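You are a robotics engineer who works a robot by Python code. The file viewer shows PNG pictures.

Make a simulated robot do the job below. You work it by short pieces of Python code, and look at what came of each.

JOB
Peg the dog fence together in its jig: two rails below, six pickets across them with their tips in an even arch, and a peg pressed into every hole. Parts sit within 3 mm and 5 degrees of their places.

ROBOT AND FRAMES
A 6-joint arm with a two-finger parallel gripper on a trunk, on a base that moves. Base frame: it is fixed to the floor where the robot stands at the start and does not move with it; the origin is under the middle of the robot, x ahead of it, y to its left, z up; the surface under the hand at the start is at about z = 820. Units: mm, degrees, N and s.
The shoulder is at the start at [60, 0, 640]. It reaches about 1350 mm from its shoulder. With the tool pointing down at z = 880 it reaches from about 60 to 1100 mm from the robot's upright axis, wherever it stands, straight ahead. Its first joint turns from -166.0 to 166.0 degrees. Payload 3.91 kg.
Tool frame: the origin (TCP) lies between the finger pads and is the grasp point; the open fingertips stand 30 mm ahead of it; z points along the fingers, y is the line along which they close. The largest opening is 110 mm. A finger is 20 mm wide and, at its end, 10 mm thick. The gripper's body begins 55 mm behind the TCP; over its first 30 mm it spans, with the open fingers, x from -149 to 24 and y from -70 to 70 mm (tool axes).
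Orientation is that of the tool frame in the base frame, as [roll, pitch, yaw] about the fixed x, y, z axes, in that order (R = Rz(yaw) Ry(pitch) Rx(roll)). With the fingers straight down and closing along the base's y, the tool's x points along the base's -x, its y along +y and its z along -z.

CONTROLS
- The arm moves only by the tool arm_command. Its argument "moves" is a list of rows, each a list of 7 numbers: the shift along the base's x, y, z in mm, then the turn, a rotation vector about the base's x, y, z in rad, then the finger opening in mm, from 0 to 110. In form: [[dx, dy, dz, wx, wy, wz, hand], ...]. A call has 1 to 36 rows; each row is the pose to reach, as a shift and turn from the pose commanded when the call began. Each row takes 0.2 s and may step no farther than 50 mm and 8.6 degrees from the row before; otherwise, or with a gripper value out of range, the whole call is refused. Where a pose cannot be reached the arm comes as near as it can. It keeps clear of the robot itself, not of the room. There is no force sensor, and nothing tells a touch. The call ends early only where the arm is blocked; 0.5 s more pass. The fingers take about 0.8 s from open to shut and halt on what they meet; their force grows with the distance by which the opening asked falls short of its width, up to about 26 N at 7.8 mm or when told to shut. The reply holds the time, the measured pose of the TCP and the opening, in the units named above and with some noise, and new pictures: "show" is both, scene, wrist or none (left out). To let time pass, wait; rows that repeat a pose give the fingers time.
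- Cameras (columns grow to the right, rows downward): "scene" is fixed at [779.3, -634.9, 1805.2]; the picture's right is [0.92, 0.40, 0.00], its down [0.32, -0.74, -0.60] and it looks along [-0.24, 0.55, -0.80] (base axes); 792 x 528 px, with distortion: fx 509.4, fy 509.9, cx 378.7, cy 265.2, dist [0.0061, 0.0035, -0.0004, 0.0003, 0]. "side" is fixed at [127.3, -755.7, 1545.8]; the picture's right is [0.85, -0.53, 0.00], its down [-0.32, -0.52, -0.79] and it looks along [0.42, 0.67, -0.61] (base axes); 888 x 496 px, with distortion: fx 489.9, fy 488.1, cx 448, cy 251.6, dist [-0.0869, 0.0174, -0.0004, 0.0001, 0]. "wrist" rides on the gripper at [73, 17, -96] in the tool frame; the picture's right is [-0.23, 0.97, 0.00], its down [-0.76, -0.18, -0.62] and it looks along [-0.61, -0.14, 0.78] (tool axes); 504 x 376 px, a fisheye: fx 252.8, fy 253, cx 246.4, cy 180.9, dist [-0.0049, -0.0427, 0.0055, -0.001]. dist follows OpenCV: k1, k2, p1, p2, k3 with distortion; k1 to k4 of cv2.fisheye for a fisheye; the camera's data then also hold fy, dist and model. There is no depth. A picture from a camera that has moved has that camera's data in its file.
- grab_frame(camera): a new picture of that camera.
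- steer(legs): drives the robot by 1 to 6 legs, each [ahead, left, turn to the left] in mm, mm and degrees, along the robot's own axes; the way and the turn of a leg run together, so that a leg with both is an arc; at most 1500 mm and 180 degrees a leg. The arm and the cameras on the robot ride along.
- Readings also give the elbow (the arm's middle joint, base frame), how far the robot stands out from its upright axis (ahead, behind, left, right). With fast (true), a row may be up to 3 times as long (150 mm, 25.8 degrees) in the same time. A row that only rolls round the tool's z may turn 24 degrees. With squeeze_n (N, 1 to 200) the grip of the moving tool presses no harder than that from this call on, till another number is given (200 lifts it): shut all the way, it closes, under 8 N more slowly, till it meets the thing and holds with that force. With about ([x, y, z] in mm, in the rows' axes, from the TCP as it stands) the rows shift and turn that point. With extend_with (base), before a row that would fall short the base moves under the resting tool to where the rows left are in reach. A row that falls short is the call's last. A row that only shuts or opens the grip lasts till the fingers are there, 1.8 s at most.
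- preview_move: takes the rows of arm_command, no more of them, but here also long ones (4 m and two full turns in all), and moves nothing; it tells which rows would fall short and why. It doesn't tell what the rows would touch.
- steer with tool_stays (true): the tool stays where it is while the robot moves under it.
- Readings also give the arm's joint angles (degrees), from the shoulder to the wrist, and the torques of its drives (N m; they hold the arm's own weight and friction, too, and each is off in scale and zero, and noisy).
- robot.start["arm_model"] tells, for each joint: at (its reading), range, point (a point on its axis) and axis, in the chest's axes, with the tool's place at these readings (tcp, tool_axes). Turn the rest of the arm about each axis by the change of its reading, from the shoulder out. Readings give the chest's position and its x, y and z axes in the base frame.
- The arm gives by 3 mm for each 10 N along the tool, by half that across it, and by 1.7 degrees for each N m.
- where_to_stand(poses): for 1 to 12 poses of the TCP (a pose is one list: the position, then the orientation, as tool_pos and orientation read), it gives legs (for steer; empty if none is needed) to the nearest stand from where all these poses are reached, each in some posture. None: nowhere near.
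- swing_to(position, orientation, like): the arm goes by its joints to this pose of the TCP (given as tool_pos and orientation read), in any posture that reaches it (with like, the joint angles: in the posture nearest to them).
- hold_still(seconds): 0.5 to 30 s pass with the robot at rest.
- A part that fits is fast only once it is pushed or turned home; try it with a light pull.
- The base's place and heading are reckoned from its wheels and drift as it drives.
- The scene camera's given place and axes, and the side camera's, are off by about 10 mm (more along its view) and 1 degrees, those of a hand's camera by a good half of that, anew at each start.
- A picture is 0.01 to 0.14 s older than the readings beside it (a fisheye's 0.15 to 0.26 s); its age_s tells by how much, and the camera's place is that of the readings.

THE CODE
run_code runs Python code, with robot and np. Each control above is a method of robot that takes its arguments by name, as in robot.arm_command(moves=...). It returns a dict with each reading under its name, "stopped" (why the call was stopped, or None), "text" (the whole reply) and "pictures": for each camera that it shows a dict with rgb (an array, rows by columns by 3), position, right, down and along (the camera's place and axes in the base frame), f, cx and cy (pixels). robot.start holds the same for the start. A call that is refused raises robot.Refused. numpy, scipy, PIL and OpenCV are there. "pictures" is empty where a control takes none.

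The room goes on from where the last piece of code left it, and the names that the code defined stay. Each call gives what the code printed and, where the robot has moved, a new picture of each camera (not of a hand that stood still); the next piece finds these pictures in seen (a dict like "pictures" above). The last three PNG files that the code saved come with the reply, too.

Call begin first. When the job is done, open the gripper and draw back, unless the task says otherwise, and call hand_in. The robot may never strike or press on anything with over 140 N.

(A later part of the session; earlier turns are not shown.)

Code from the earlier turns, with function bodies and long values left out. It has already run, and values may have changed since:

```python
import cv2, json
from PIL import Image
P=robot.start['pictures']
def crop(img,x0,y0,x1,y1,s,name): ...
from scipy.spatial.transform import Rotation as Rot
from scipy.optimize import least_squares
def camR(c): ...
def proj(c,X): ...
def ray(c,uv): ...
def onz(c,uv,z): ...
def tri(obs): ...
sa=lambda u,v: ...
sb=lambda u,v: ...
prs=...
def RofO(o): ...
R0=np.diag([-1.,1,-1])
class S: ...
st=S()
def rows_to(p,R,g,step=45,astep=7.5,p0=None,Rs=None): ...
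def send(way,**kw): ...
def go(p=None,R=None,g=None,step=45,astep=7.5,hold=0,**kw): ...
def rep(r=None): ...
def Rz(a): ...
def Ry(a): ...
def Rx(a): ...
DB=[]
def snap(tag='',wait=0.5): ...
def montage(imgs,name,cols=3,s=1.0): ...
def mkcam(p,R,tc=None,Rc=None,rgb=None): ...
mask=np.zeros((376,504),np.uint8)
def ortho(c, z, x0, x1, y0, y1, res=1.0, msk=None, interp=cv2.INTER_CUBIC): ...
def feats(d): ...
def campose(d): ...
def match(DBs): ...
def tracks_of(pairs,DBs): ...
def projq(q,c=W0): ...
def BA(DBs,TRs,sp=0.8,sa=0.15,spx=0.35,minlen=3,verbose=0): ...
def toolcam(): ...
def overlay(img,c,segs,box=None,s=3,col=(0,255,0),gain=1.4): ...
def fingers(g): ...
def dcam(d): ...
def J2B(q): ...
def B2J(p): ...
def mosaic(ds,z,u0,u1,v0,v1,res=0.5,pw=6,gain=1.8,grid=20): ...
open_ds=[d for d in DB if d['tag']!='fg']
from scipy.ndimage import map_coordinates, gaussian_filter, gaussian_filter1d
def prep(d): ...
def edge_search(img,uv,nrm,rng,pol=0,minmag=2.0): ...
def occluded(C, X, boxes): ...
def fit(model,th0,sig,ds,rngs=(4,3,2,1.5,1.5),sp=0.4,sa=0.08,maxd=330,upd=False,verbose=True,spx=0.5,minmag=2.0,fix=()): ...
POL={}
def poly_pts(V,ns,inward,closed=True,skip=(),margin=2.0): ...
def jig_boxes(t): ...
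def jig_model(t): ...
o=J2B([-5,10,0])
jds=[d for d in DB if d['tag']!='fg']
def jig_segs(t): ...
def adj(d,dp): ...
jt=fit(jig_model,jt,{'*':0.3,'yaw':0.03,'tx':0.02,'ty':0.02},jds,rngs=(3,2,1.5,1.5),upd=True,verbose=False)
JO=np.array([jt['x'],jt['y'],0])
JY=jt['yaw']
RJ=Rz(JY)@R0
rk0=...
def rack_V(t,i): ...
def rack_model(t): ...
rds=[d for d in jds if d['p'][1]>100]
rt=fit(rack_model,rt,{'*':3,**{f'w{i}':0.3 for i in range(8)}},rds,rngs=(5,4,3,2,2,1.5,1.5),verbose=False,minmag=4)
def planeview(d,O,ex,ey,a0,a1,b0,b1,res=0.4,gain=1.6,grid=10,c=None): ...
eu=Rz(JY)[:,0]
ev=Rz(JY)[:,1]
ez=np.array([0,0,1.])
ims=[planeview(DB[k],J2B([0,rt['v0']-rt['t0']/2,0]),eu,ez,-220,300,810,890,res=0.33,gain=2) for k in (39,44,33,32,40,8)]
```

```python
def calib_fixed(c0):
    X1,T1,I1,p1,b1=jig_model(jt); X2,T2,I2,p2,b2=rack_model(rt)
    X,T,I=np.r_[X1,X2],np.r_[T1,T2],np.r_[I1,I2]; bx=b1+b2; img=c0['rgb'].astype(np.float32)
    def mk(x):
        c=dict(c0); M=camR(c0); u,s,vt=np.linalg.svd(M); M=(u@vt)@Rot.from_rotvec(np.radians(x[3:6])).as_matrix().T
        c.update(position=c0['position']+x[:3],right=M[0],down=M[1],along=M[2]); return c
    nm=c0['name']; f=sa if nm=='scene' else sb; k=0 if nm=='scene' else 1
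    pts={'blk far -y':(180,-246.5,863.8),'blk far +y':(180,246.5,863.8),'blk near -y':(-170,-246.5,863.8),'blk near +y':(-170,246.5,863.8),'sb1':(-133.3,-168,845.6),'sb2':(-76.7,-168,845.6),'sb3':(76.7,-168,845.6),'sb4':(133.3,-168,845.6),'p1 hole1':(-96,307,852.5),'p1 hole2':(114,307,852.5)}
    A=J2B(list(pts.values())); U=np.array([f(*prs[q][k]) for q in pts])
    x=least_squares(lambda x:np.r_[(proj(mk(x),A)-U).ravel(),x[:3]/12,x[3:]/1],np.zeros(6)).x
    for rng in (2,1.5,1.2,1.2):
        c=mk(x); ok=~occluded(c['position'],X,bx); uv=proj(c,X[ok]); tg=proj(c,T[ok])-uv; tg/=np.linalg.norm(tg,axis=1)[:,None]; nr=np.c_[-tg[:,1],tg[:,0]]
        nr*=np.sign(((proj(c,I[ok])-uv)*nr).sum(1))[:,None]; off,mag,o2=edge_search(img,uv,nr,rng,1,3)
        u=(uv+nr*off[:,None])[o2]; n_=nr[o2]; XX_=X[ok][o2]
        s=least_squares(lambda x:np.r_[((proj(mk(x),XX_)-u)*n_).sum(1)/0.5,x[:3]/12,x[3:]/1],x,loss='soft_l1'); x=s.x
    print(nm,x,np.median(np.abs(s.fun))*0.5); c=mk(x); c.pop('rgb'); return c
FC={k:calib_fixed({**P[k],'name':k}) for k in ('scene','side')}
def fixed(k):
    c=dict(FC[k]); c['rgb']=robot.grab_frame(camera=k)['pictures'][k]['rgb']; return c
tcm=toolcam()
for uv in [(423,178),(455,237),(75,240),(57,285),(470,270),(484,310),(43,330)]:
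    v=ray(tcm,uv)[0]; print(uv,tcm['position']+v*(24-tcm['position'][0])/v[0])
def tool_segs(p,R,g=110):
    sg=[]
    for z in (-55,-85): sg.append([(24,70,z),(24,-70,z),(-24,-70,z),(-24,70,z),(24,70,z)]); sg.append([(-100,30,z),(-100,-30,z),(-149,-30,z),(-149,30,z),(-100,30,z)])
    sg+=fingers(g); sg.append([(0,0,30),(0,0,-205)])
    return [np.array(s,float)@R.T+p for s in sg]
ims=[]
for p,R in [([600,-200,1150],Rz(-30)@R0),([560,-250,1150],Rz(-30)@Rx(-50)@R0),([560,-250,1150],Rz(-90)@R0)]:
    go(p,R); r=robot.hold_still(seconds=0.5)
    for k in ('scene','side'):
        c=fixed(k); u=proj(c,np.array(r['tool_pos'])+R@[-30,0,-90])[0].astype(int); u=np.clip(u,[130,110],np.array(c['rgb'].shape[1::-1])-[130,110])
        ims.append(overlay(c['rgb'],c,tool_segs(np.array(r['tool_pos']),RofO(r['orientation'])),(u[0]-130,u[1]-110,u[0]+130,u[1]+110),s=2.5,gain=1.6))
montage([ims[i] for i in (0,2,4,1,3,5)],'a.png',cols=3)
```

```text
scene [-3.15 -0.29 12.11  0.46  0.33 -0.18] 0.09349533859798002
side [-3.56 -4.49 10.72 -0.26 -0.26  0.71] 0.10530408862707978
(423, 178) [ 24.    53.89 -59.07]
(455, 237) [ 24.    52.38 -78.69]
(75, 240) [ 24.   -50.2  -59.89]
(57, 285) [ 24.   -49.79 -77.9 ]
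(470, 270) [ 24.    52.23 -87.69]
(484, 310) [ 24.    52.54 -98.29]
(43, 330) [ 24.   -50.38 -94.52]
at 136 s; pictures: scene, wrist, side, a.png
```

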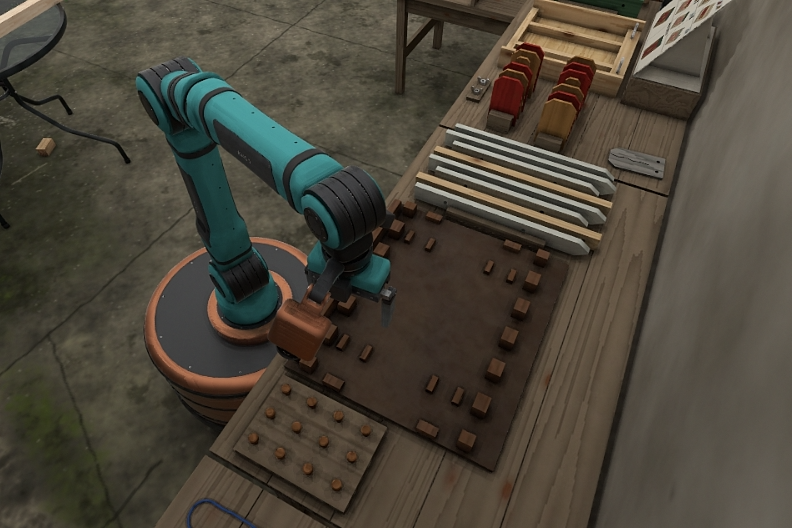

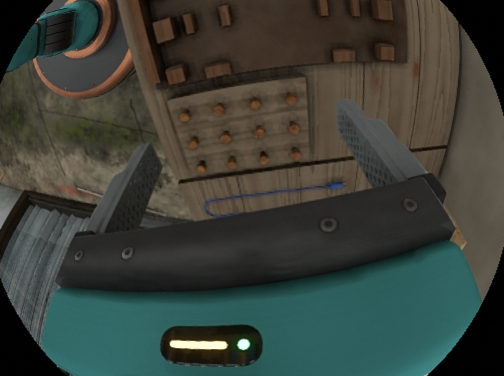

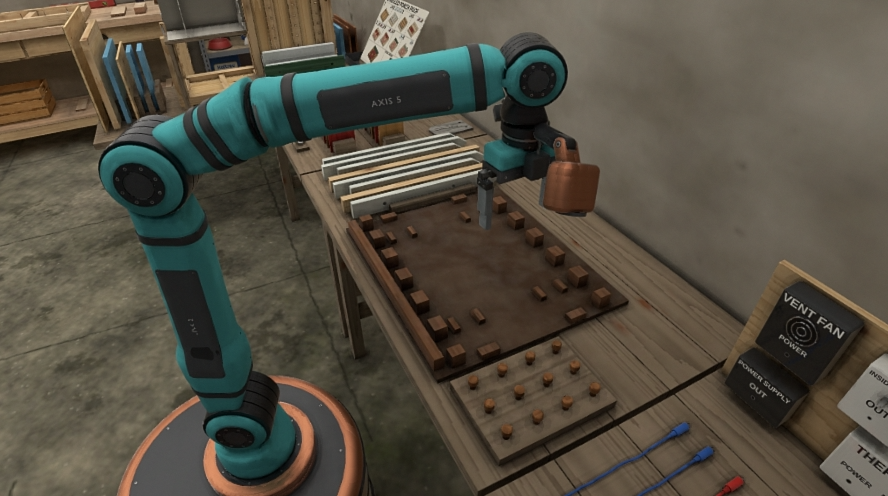

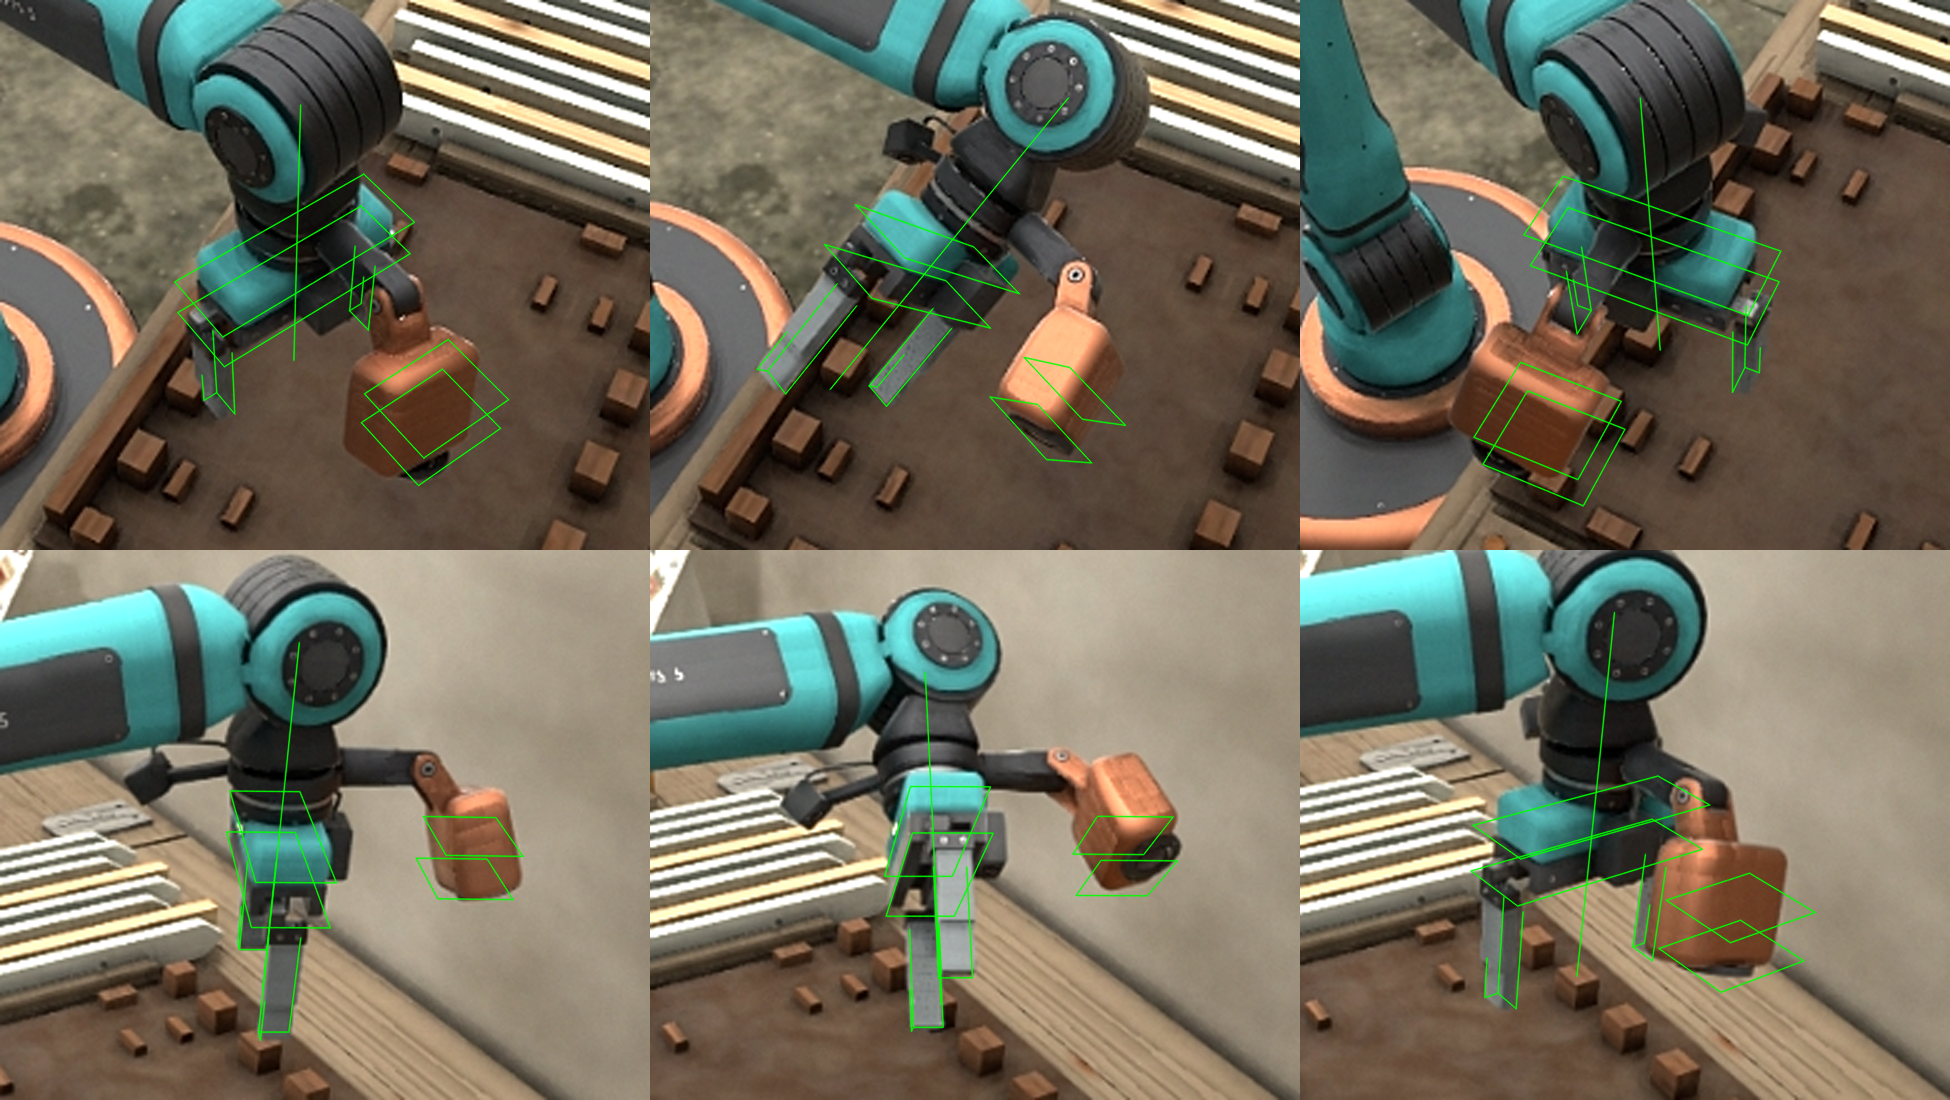

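```python
def shot(tag='',wait=0.5):
    d=snap(tag,wait); d['pc'],d['Rcm']=campose(d); d['pt']=(d['p']+d['pc'])/2; d['Rt']=Rot.from_matrix([d['R'],d['Rcm']]).mean().as_matrix()
    d['mask']=gmask(d['gap']); return d
body=np.zeros((376,504),np.uint8); cv2.circle(body,(246,181),252,255,-1)
cv2.fillPoly(body,[np.array([(0,376),(30,330),(50,270),(70,230),(148,220),(260,203),(366,183),(428,170),(445,175),(462,235),(504,300),(504,376)])],0)
def box_hull(c,corners):
    corners=np.array(corners,float); pts=np.concatenate([np.linspace(a,b,5) for a in corners for b in corners]); return cv2.convexHull(np.round(proj(c,pts)).astype(np.int32))
def gmask(g):
    m=np.zeros((376,504),np.uint8); c=toolcam()
    for s in (1,-1):
        for th,z0,z1 in ((10.5,0,30),(16.5,-60,0.5)):
            cv2.fillConvexPoly(m,box_hull(c,[(x,s*(g/2+y),z) for x in (-10,10) for y in (0,th) for z in (z0,z1)]),255)
    m=cv2.dilate(m,np.ones((7,7),np.uint8)); return body&~m
JM=jig_model(jt)
def locate(d,extra=(),verbose=False,sp=0.4,sa=0.06):
    fit(lambda t:(JM[0],JM[1],JM[2],JM[3],JM[4]+list(extra)),{'a':0.},{'a':0.001},[d],rngs=(2.5,1.5,1.5),upd=True,verbose=verbose,sp=sp,sa=sa); return d
def aerr(Ra,Rb): return np.degrees(Rot.from_matrix(Ra@Rb.T).as_rotvec())
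p0=J2B([-70,-126,935]); go(p0+[0,0,60],RJ); go(p0)
seq=[(0,0,0),(1,0,0),(2,0,0),(3,0,0),(2,0,0),(1,0,0),(0,0,0),(0,1,0),(0,2,0),(0,3,0),(0,2,0),(0,1,0),(0,0,0),(0,0,-3),(0,0,-6),(0,0,-12),(0,0,-20),(0,0,-10),(0,0,0)]
for s in seq:
    go(p0+s); d=locate(shot('t')); print(s,'true-p0',d['pt']-p0,'true-cmd',d['pt']-st.p,'read-cmd',d['p']-st.p,'camread-cmd',d['pc']-st.p,'ang',aerr(d['Rt'],st.R))
```

```text
(0, 0, 0) true-p0 [-1.52  0.63 -1.54] true-cmd [-1.52  0.63 -1.54] read-cmd [-1.18  1.27 -1.7 ] camread-cmd [-1.28  0.37 -1.61] ang [-0.16 -0.06 -0.14]
(1, 0, 0) true-p0 [-0.25  0.65 -0.81] true-cmd [-1.25  0.65 -0.81] read-cmd [-0.78 -0.43  0.  ] camread-cmd [-1.37  0.1  -0.63] ang [-0.08 -0.12 -0.17]
(2, 0, 0) true-p0 [0.79 0.67 0.04] true-cmd [-1.21  0.67  0.04] read-cmd [ 0.12  0.47 -0.6 ] camread-cmd [-1.24  1.6   0.42] ang [-0.16 -0.06 -0.14]
(3, 0, 0) true-p0 [ 2.58  0.45 -0.34] true-cmd [-0.42  0.45 -0.34] read-cmd [ 0.62  0.57 -0.4 ] camread-cmd [-0.3   0.48 -0.79] ang [-0.13 -0.11 -0.15]
(2, 0, 0) true-p0 [ 2.2   0.59 -0.52] true-cmd [ 0.2   0.59 -0.52] read-cmd [ 1.32  0.77 -0.6 ] camread-cmd [ 0.31  0.68 -0.89] ang [-0.13 -0.11 -0.14]
(1, 0, 0) true-p0 [ 0.97  0.22 -0.89] true-cmd [-0.03  0.22 -0.89] read-cmd [ 0.62  0.17 -0.5 ] camread-cmd [ 1.18 -0.43 -1.61] ang [-0.15 -0.08 -0.13]
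(0, 0, 0) true-p0 [-0.42 -0.67 -0.86] true-cmd [-0.42 -0.67 -0.86] read-cmd [ 0.32 -0.63 -0.6 ] camread-cmd [-0.47 -1.2  -1.01] ang [-0.15 -0.1  -0.16]
(0, 1, 0) true-p0 [-0.29  0.93 -0.88] true-cmd [-0.29 -0.07 -0.88] read-cmd [ 0.62 -1.13 -0.5 ] camread-cmd [ 0.12  0.43 -0.87] ang [-0.14 -0.08 -0.09]
(0, 2, 0) true-p0 [-1.09  1.97  0.09] true-cmd [-1.09 -0.03  0.09] read-cmd [-1.18 -0.23  0.4 ] camread-cmd [-0.16  0.02 -0.05] ang [-0.11 -0.13 -0.16]
(0, 3, 0) true-p0 [-0.46  2.58 -0.37] true-cmd [-0.46 -0.42 -0.37] read-cmd [ 0.32  0.77 -0.1 ] camread-cmd [ 0.77 -0.7  -1.42] ang [-0.17 -0.11 -0.15]
(0, 2, 0) true-p0 [-0.47  2.57 -0.36] true-cmd [-0.47  0.57 -0.36] read-cmd [0.32 1.77 0.  ] camread-cmd [ 0.77  0.3  -1.42] ang [-0.17 -0.11 -0.15]
(0, 1, 0) true-p0 [-0.69  0.9  -0.47] true-cmd [-0.69 -0.1  -0.47] read-cmd [-1.18  0.17  0.5 ] camread-cmd [-0.22 -1.97 -0.72] ang [-0.1  -0.16 -0.14]
(0, 0, 0) true-p0 [-0.29 -0.7  -0.62] true-cmd [-0.29 -0.7  -0.62] read-cmd [-0.58 -1.23 -0.5 ] camread-cmd [-0.46 -0.2  -0.99] ang [-0.09 -0.15 -0.13]
(0, 0, -3) true-p0 [ 0.2  -0.57 -3.15] true-cmd [ 0.2  -0.57 -0.15] read-cmd [ 0.32  0.47 -0.1 ] camread-cmd [ 0.54 -0.71 -0.04] ang [-0.1  -0.11 -0.15]
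(0, 0, -6) true-p0 [-0.21 -0.99 -6.05] true-cmd [-0.21 -0.99 -0.05] read-cmd [ 0.32 -1.33 -0.5 ] camread-cmd [ 0.03 -1.97  0.56] ang [-0.12 -0.13 -0.18]
(0, 0, -12) true-p0 [ -0.74  -0.49 -11.69] true-cmd [-0.74 -0.49  0.31] read-cmd [ 0.22 -0.03 -0.2 ] camread-cmd [-0.65 -0.87  0.56] ang [-0.13 -0.13 -0.15]
(0, 0, -20) true-p0 [ -1.08  -1.07 -19.97] true-cmd [-1.08 -1.07  0.03] read-cmd [ 0.22 -1.03  0.6 ] camread-cmd [-0.88 -1.34 -0.28] ang [-0.08 -0.12 -0.18]
(0, 0, -10) true-p0 [-1.29 -0.48 -9.95] true-cmd [-1.29 -0.48  0.05] read-cmd [-0.28 -0.63  0.1 ] camread-cmd [-1.79 -0.86 -0.18] ang [-0.12 -0.08 -0.21]
(0, 0, 0) true-p0 [-0.73  0.63  0.83] true-cmd [-0.73  0.63  0.83] read-cmd [-0.88  0.67  1.1 ] camread-cmd [-0.12  0.59  1.29] ang [-0.11 -0.16 -0.16]
at 159 s; pictures: scene, wrist, side
```

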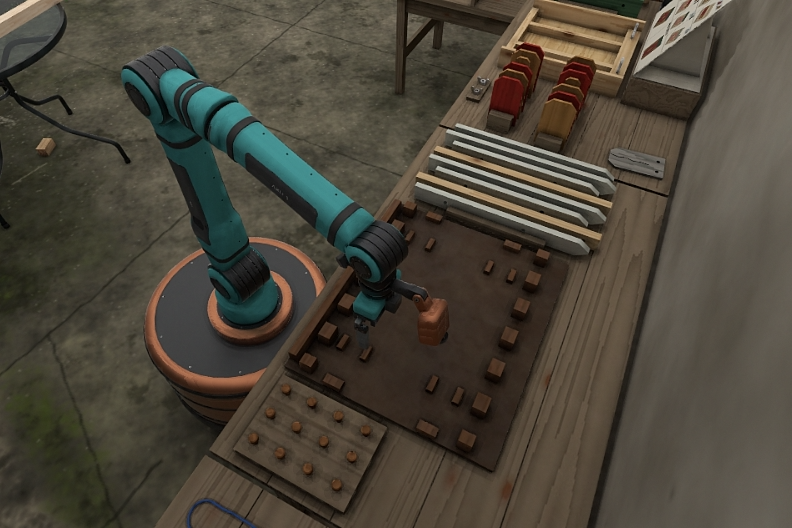

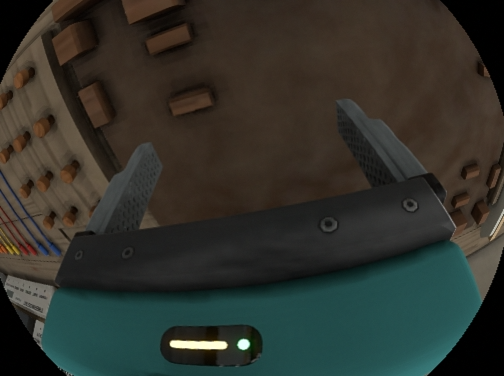

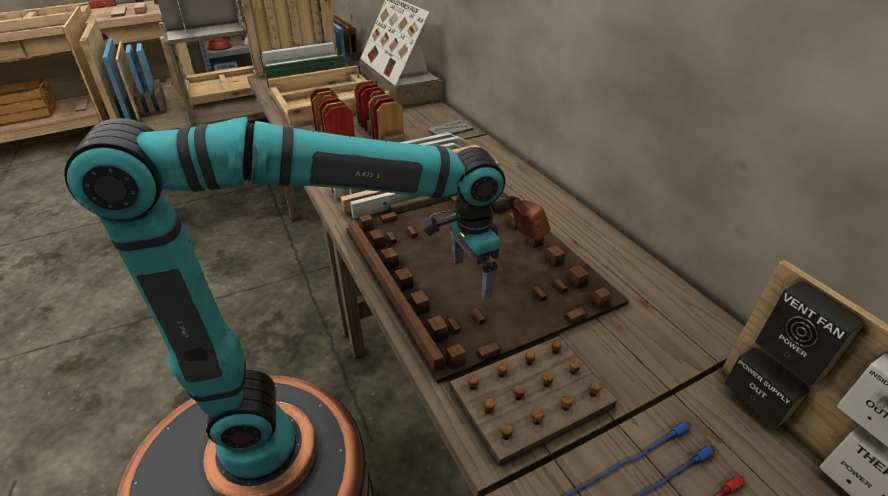

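```python
p0=J2B([-20,-126,0])
go(p0+[0,0,900],g=0); go(p0+[0,0,870],step=15)
for z in np.arange(867,856,-1.0):
    r=go(p0+[0,0,z]); print(z,r['tool_pos'][2],round(r['tool_pos'][2]-z,1),r['joint torques'])
    if r['tool_pos'][2]-z>2.5: break
d=locate(shot('touch'),verbose=True); print(d['pt'],d['p'],d['pc'])
go(p0+[0,0,960],g=34); rep()
```

```text
867.0 865.5 -1.5 [-2.63, -27.55, -0.29, -19.81, 0.22, -0.58, 0.32]
866.0 865.7 -0.3 [-2.66, -27.01, -0.39, -19.88, 0.17, -0.58, 0.31]
865.0 865.2 0.2 [-1.97, -26.61, -0.31, -19.83, 0.32, -0.56, 0.24]
864.0 865.4 1.4 [-1.99, -26.87, -0.52, -19.87, 0.29, -0.53, 0.24]
863.0 863.9 0.9 [-2.79, -26.55, -0.52, -20.17, 0.23, -0.6, 0.31]
862.0 863.6 1.6 [-1.93, -26.97, -0.36, -19.9, 0.28, -0.54, 0.25]
861.0 862.8 1.8 [-2.66, -27.16, -0.49, -19.76, 0.17, -0.57, 0.32]
860.0 862.8 2.8 [-1.52, -24.9, -0.41, -19.57, 0.18, -0.96, 0.29]
n 35 med 0.12 
[ 608.2  -144.82  861.95] [ 609.4 -145.5  862.7] [ 608.1  -143.74  861.27]
t 167.8 pos [609.9, -141.8, 961.4] err [2.54 2.81 1.4 ] aerr [ 0.21  0.09 -0.26] gap 33.9 q [14.6, -2.5, 0.0, 104.2, 0.2, 78.2, -10.5] tq [-2.61, -25.6, -0.32, -20.38, 0.21, -0.57, 0.27]
at 168 s; pictures: scene, wrist, side
```

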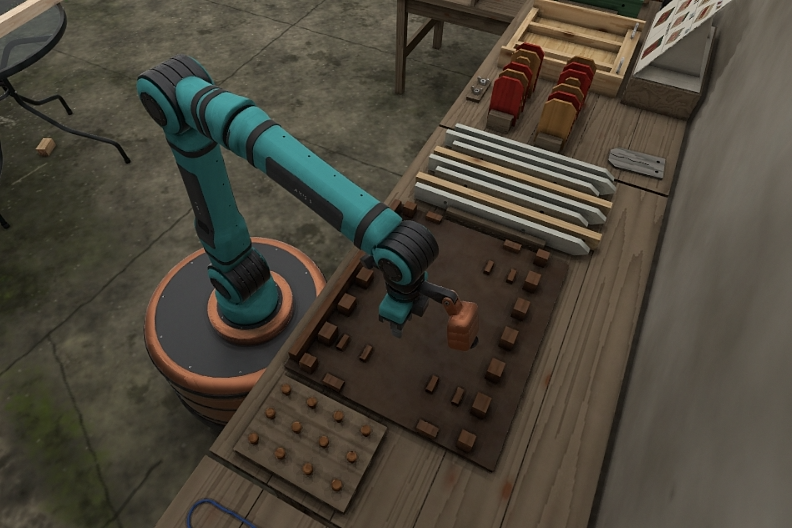

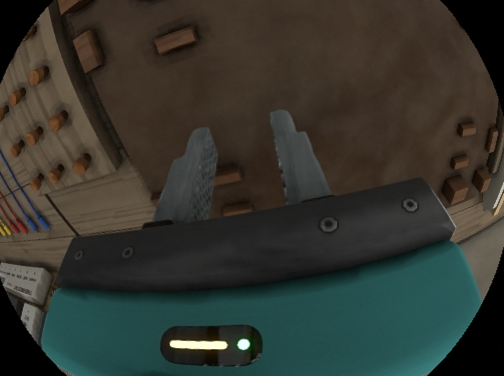

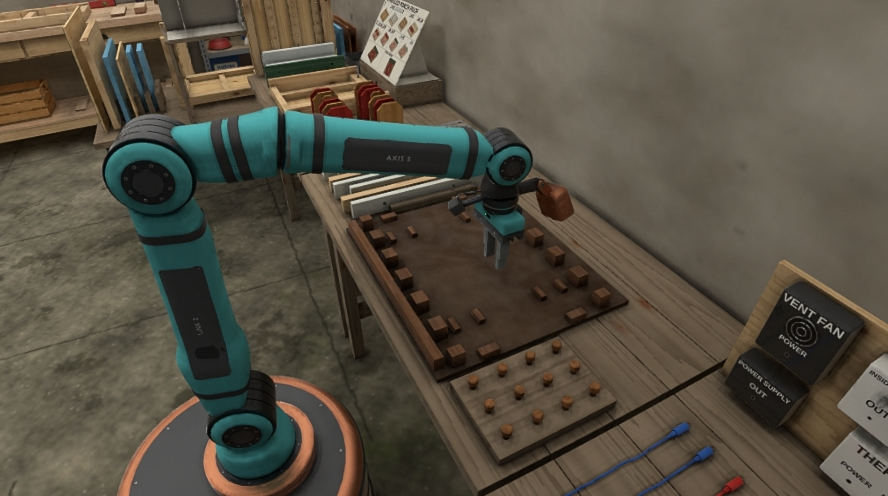

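```python
ZP=832.0
def meas(wait=0.5,vis=False,extra=()):
    d=shot('m',wait)
    if vis: locate(d,extra)
    return d
def settle(p,tol=0.7,n=4,vis=False,extra=(),gain=0.8,axes=(1,1,1)):
    for i in range(n):
        d=meas(vis=vis,extra=extra); e=(np.array(p)-d['pt'])*np.array(axes)
        if np.abs(e).max()<tol: return d
        go(st.p+gain*e)
    return meas(vis=vis,extra=extra)
def big(d,name,box=(60,0,460,230),s=3,segs=(),gain=1.4):
    Image.fromarray(overlay(d['c']['rgb'],dcam(d),segs,box,s,gain=gain)).save(name)
def rack_segs(): 
    return [np.vstack([V,V[:1]]) for V in [rack_V(rt,i)[0] for i in range(8)]]
pg=J2B([45,rt['v1'],885])
go(pg+[0,0,75],RJ,g=34); go(pg+[0,0,30]); d=settle(pg+[0,0,30]); print(d['pt']-pg)
go(st.p-[0,0,30],step=10); d=settle(pg); print(d['pt']-pg); rep()
big(d,'a.png',segs=rack_segs(),gain=1.1)
```

```text
[-0.5  -0.45 30.11]
[0.04 0.19 0.35]
t 177.4 pos [704.7, 332.5, 885.8] err [ 0.74 -0.22  0.97] aerr [ 0.1  -0.01 -0.26] gap 33.9 q [-27.3, 13.5, 0.0, 93.1, 0.1, 73.1, 31.4] tq [-2.23, -43.61, -0.4, -20.38, 0.16, -0.5, 0.31]
at 177 s; pictures: scene, wrist, side, a.png
```

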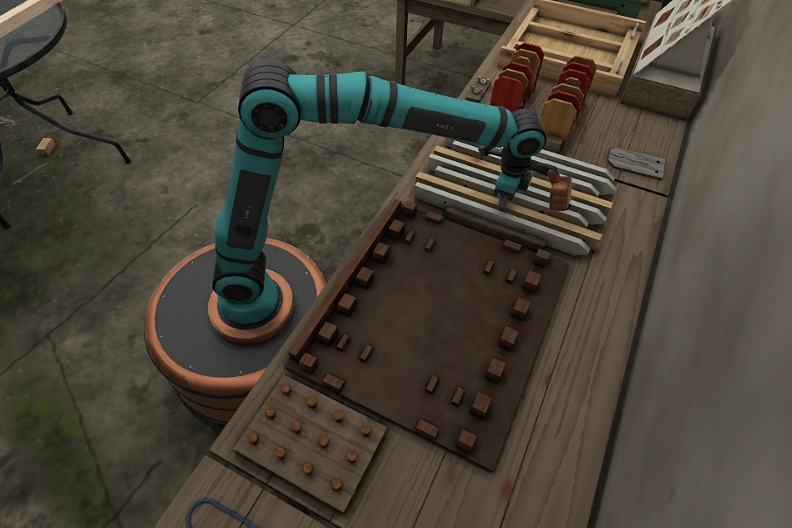

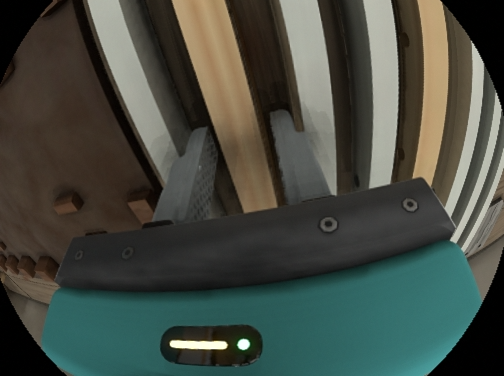

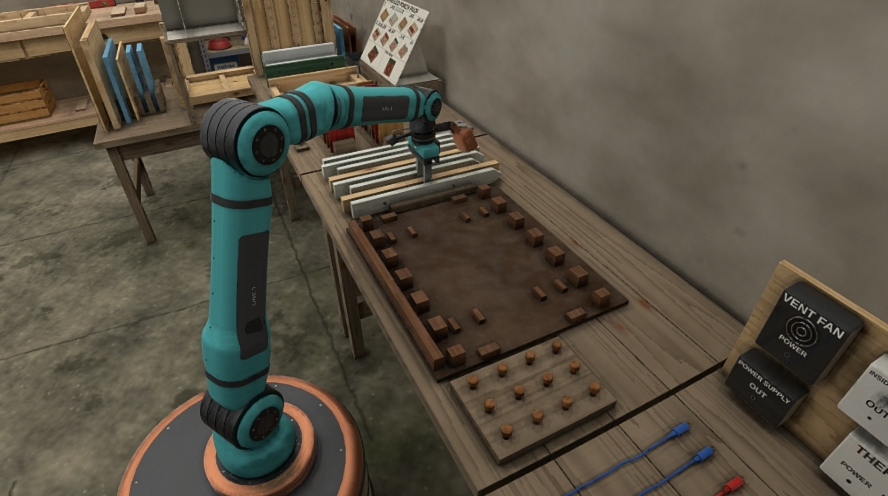

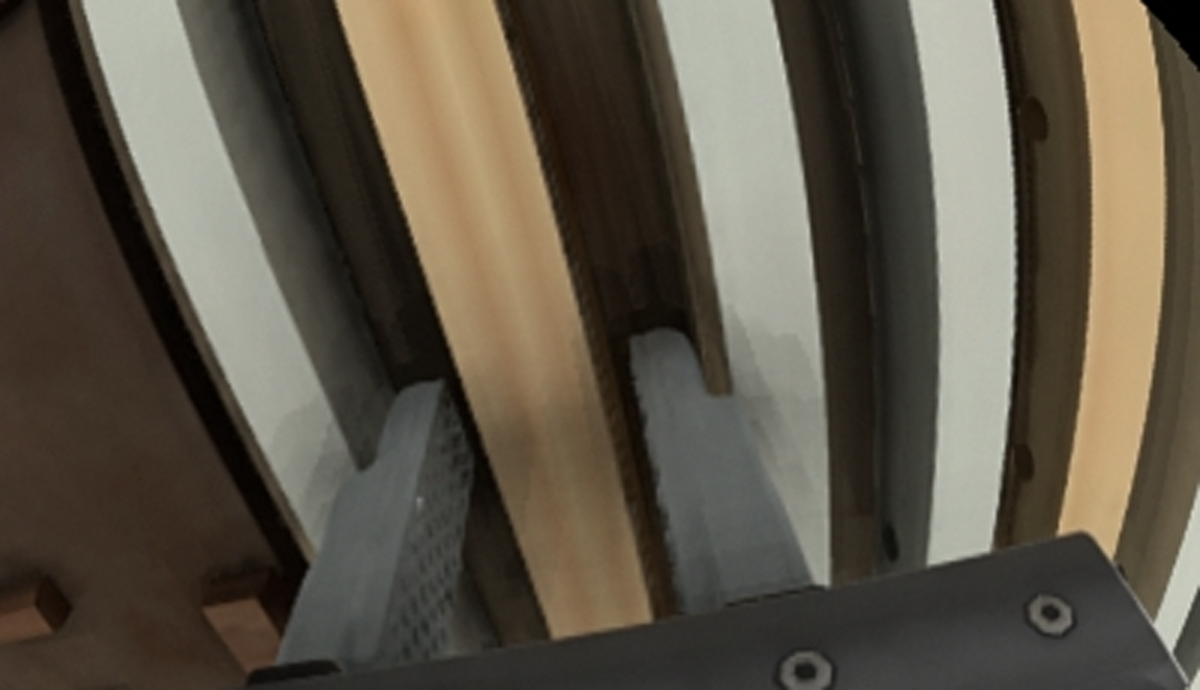

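```python
r=go(g=0,hold=2); rep()
go(st.p+[0,0,30],step=8); rep()
go(st.p+[0,0,70],step=20); d1=shot('held'); rep()
go(J2B([20,0,1000]),step=30); 
c1=fixed('scene'); c2=fixed('side')
go(J2B([0,0,1000]),Rz(90)@RJ,astep=5); rep()
c3=fixed('scene'); c4=fixed('side')
def around(c,X,w=170,h=110,s=2.6,gain=1.5,segs=()):
    u=proj(c,X)[0].astype(int); u=np.clip(u,[w,h],np.array(c['rgb'].shape[1::-1])-[w,h]); return overlay(c['rgb'],c,segs,(u[0]-w,u[1]-h,u[0]+w,u[1]+h),s=s,gain=gain)
montage([around(c,J2B([10,0,960])) for c in (c1,c2,c3,c4)],'a.png',cols=2)
```

```text
t 178.4 pos [705.1, 332.1, 885.9] err [ 1.14 -0.62  1.07] aerr [ 0.11  0.09 -0.26] gap 21.6 q [-27.2, 13.5, 0.0, 93.0, 0.0, 73.1, 31.4] tq [-2.24, -43.49, -0.27, -21.16, 0.38, -0.16, 0.18]
t 179.7 pos [705.5, 331.5, 915.2] err [ 1.54 -1.22  0.37] aerr [ 0.11  0.09 -0.26] gap 21.6 q [-27.3, 13.0, 0.0, 90.4, 0.0, 76.3, 31.4] tq [-1.89, -44.44, -0.42, -21.72, 0.17, -0.41, 0.22]
t 181.4 pos [704.2, 332.8, 984.9] err [0.24 0.08 0.07] aerr [ 0.   -0.   -0.36] gap 21.6 q [-27.3, 12.4, 0.0, 84.1, 0.0, 83.3, 31.5] tq [-2.36, -44.22, -0.39, -21.43, 0.11, -0.54, 0.28]
t 188.4 pos [635.7, -20.4, 1000.5] err [-0.28 -0.12  0.5 ] aerr [ 0.2  -0.01 -0.26] gap 21.6 q [2.0, -2.0, 0.0, 99.6, 0.1, 82.4, -87.9] tq [-1.69, -28.66, -0.51, -21.86, 0.36, -0.27, 0.24]
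at 188 s; pictures: scene, wrist, side, a.png
```

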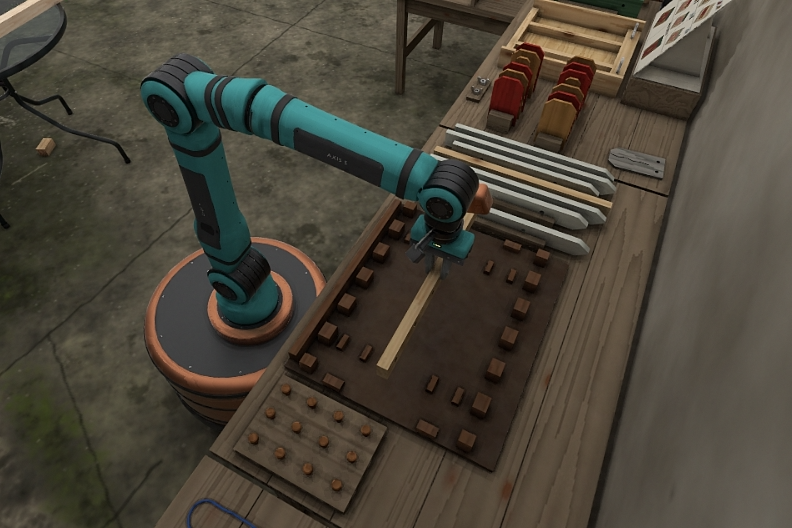

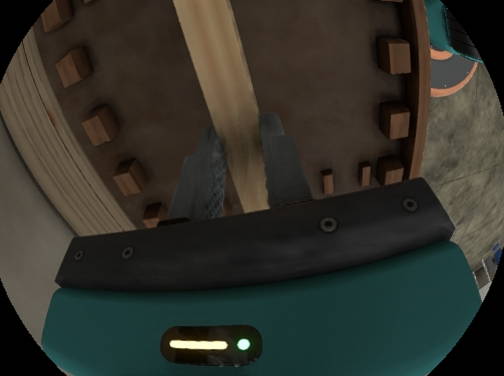

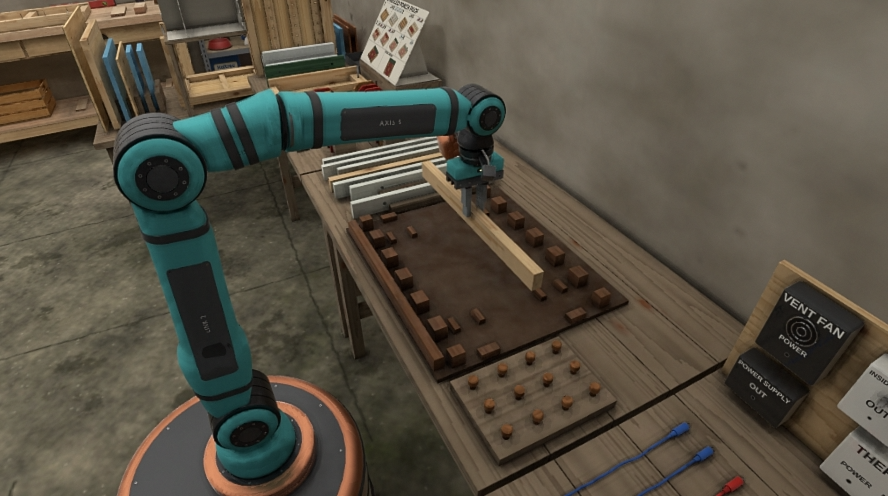

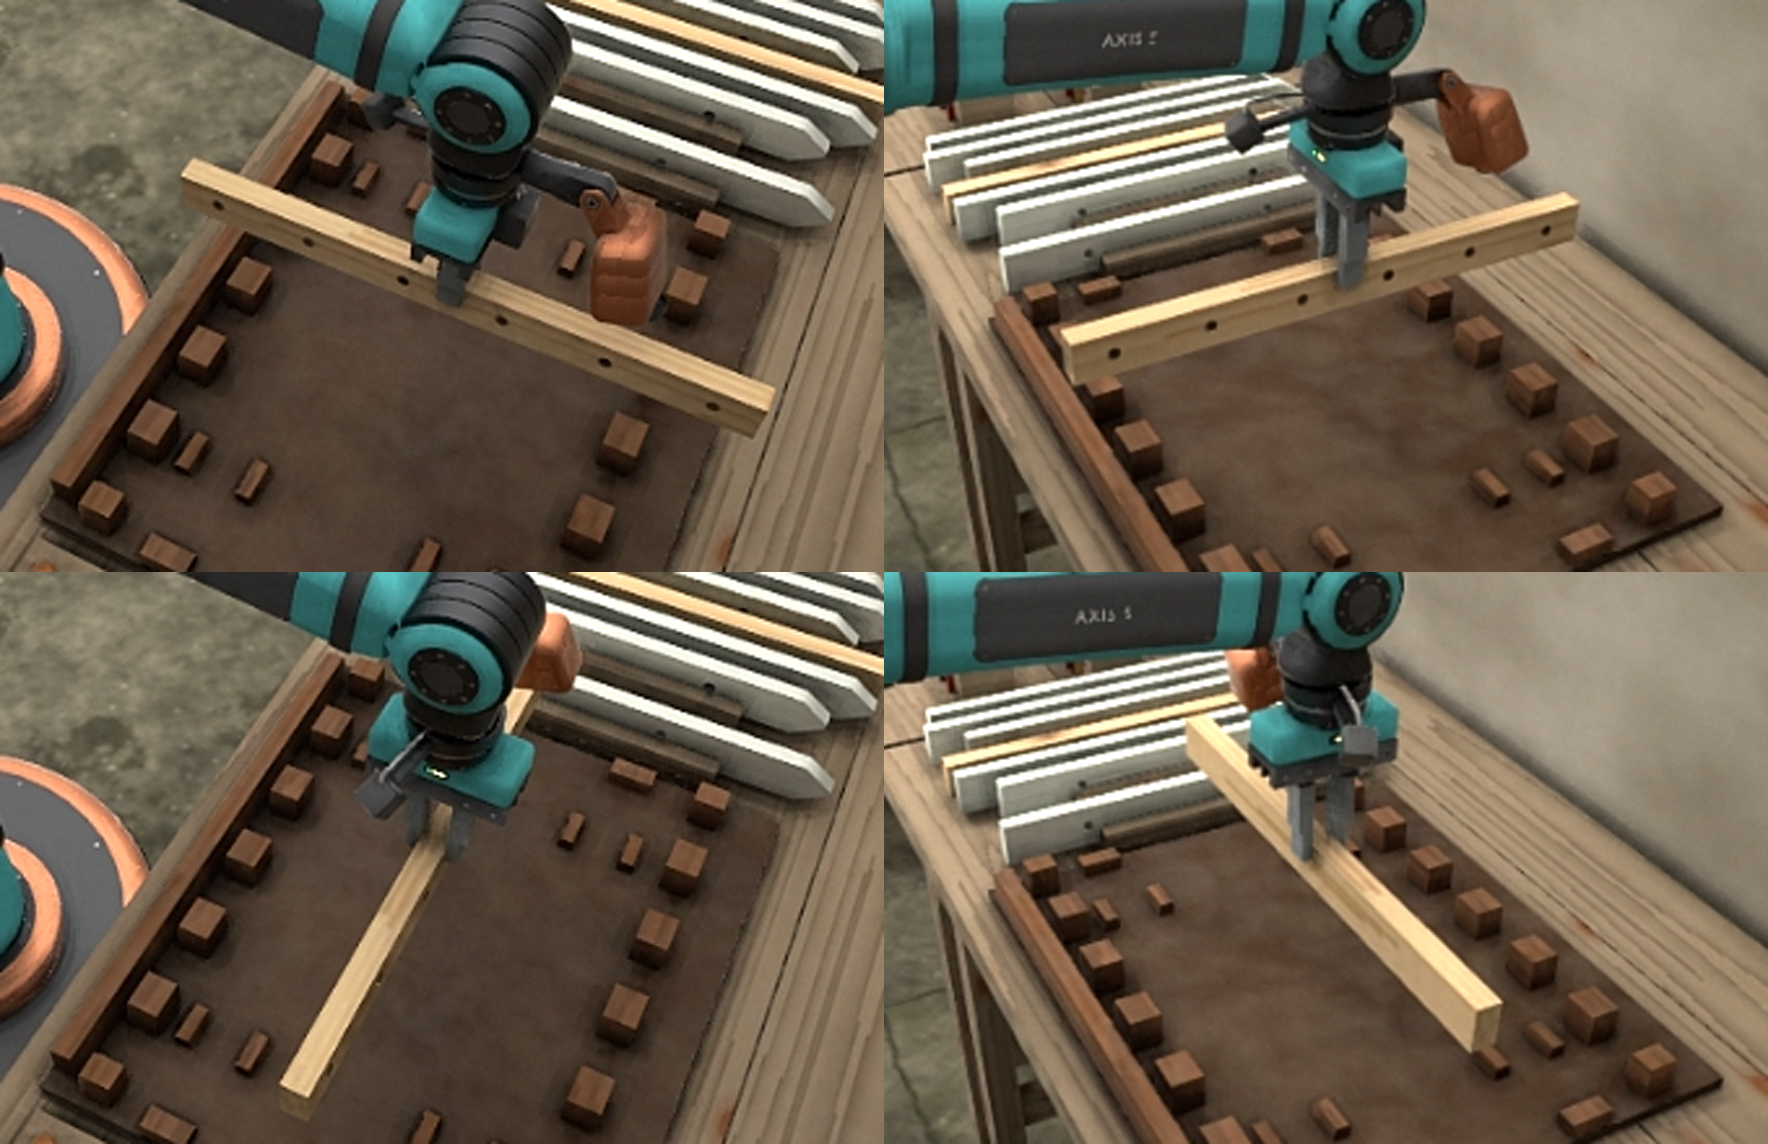

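```python
def fit(model,th0,sig,ds,rngs=(4,3,2,1.5,1.5),sp=0.4,sa=0.08,maxd=330,upd=False,verbose=True,spx=0.5,minmag=2.0):
    names=list(th0); x0=np.array([th0[k] for k in names],float); sg=np.array([sig.get(k,sig.get('*',3)) for k in names],float)
    x=x0.copy(); n=len(ds); dp=np.zeros((n,6)); m=len(x)
    def cam(i,dpi):
        d=ds[i]
        if d.get('fixed'): return d['c']
        return mkcam(d['pt']+dpi[:3],Rot.from_rotvec(np.radians(dpi[3:])).as_matrix()@d['Rt'])
    for rng in rngs:
        X,T,I,pol,boxes=model(dict(zip(names,x))); obs=[]
        for i,d in enumerate(ds):
            c=cam(i,dp[i]); dd=X-c['position']; dist=np.linalg.norm(dd,axis=1); fx=d.get('fixed'); H_,W_=d['c']['rgb'].shape[:2]
            idx=np.where(((dist<maxd)|bool(fx))&((dd@c['along'])>0.5*dist))[0]
            if len(idx)==0: obs.append(None); continue
            uv=proj(c,X[idx]); ok=(uv[:,0]>5)&(uv[:,0]<W_-6)&(uv[:,1]>4)&(uv[:,1]<H_-6)
            idx=idx[ok]; uv=uv[ok]
            if not fx or 'mask' in d:
                mk=d.get('mask',mask); ok=mk[uv[:,1].astype(int),uv[:,0].astype(int)]>0; idx=idx[ok]; uv=uv[ok]
            if len(idx): ok=~occluded(c['position'],X[idx],boxes); idx=idx[ok]; uv=uv[ok]
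            if len(idx)<3: obs.append(None); continue
            tg=proj(c,T[idx])-uv; tg/=np.linalg.norm(tg,axis=1)[:,None]; nr=np.c_[-tg[:,1],tg[:,0]]
            sgn=np.sign(((proj(c,I[idx])-uv)*nr).sum(1)); nr*=sgn[:,None]
            off=np.zeros(len(idx)); mag=off.copy(); ok=np.zeros(len(idx),bool)
            for pv in set(pol[idx]):
                k=pol[idx]==pv; off[k],mag[k],ok[k]=edge_search(prep(d),uv[k],nr[k],max(1.0,rng*0.6) if fx else rng,POL.get(pv,pv),minmag)
            obs.append((idx[ok],(uv+nr*off[:,None])[ok],nr[ok],np.minimum(1,mag[ok]/(4*minmag))*(0.3 if fx else 1)))
        for it in range(3):
            X=model(dict(zip(names,x)))[0]; dX=[]
            for k in range(m):
                y=x.copy(); y[k]+=1e-3; dX.append((model(dict(zip(names,y)))[0]-X)/1e-3)
            dX=np.array(dX); N=m+6*n; H=np.zeros((N,N)); b=np.zeros(N); allr=[]
            for i,o in enumerate(obs):
                if o is None or len(o[0])==0: continue
                idx,u,nr,wt=o; c=cam(i,dp[i]); u0=proj(c,X[idx]); r=((u0-u)*nr).sum(1); allr.append(r)
                G=np.stack([((proj(c,X[idx]+1e-3*np.eye(3)[k])-u0)*nr).sum(1)/1e-3 for k in range(3)],1)
                Jt=np.einsum('knj,nj->nk',dX[:,idx],G)
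                Jp=np.zeros((len(idx),6)) if ds[i].get('fixed') else np.c_[-G,-np.radians(1)*np.cross(X[idx]-(ds[i]['pt']+dp[i,:3]),G)]
                w=wt/(1+(r/(0.3*rng))**2)/spx**2/3; J=np.c_[Jt,Jp]; ii=np.r_[np.arange(m),m+6*i+np.arange(6)]
                H[np.ix_(ii,ii)]+=J.T@(J*w[:,None]); b[ii]+=J.T@(w*r)
            pw=1/np.r_[sg,np.tile([sp]*3+[sa]*3,n)]**2; cur=np.r_[x-x0,dp.ravel()]
            dx=-np.linalg.solve(H+np.diag(pw),b+pw*cur); x+=dx[:m]; dp+=dx[m:].reshape(n,6)
    sd=np.sqrt(np.diag(np.linalg.inv(H+np.diag(pw))))[:m]; r=np.concatenate(allr) if allr else np.zeros(1)
    if verbose: print('n',len(r),'med %.2f'%np.median(np.abs(r)),' '.join('%s=%.2f(%.2f)'%(k,v,s) for k,v,s,s0 in zip(names,x,sd,sg) if s0>0.011))
    if upd:
        for i,d in enumerate(ds):
            if not d.get('fixed'): d['pt']=d['pt']+dp[i,:3]; d['Rt']=Rot.from_rotvec(np.radians(dp[i,3:])).as_matrix()@d['Rt']
    fit.dp=dp; fit.obs=obs; fit.sd=dict(zip(names,sd))
    return {k:float(v) for k,v in zip(names,x)}
def fshot(k): return dict(c=fixed(k),fixed=True)
def anycam(d): return d['c'] if d.get('fixed') else dcam(d)
def box_segs(ce,R,h):
    s=[[(-1,-1,z),(1,-1,z),(1,1,z),(-1,1,z),(-1,-1,z)] for z in (-1,1)]+[[(a,b,-1),(a,b,1)] for a in (-1,1) for b in (-1,1)]
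    return [(np.array(q)*h)@R.T+ce for q in s]
def Rv(a): return Rot.from_rotvec(np.radians(a)*ev).as_matrix()
def Ru(a): return Rot.from_rotvec(np.radians(a)*eu).as_matrix()
TH=57; RT=Rv(-TH)@Rz(90)@RJ
piv=np.array([0,11,55.35])
pt_=J2B([30,0,ZP])-RT@piv
print(robot.preview_move(moves=[[*(pt_-st.p),*Rot.from_matrix(RT@st.R.T).as_rotvec(),0]])['text'])
go(pt_+[0,0,70],RT,step=20,astep=4); d=meas(); rep()
sg=box_segs(d['pt']+d['Rt']@[0,0,35.35],d['Rt'],np.array([245,11,20]))
a,b=fshot('scene'),fshot('side')
montage([around(x['c'],J2B([10,0,900]),segs=sg) for x in (a,b)],'a.png',cols=2); big(d,'b.png',segs=sg,s=2.5)
```

```text
every row is in reach
t 192.4 pos [627.4, -20.8, 940.8] err [ 1.83 -1.24 -0.57] aerr [ 0.19 -0.11  0.04] gap 21.6 q [1.4, -17.1, 0.0, 129.6, -11.2, 10.6, -77.5] tq [-2.07, -11.55, -0.57, -22.11, 0.12, -1.91, 0.54]
at 192 s; pictures: scene, wrist, side, a.png, b.png
```

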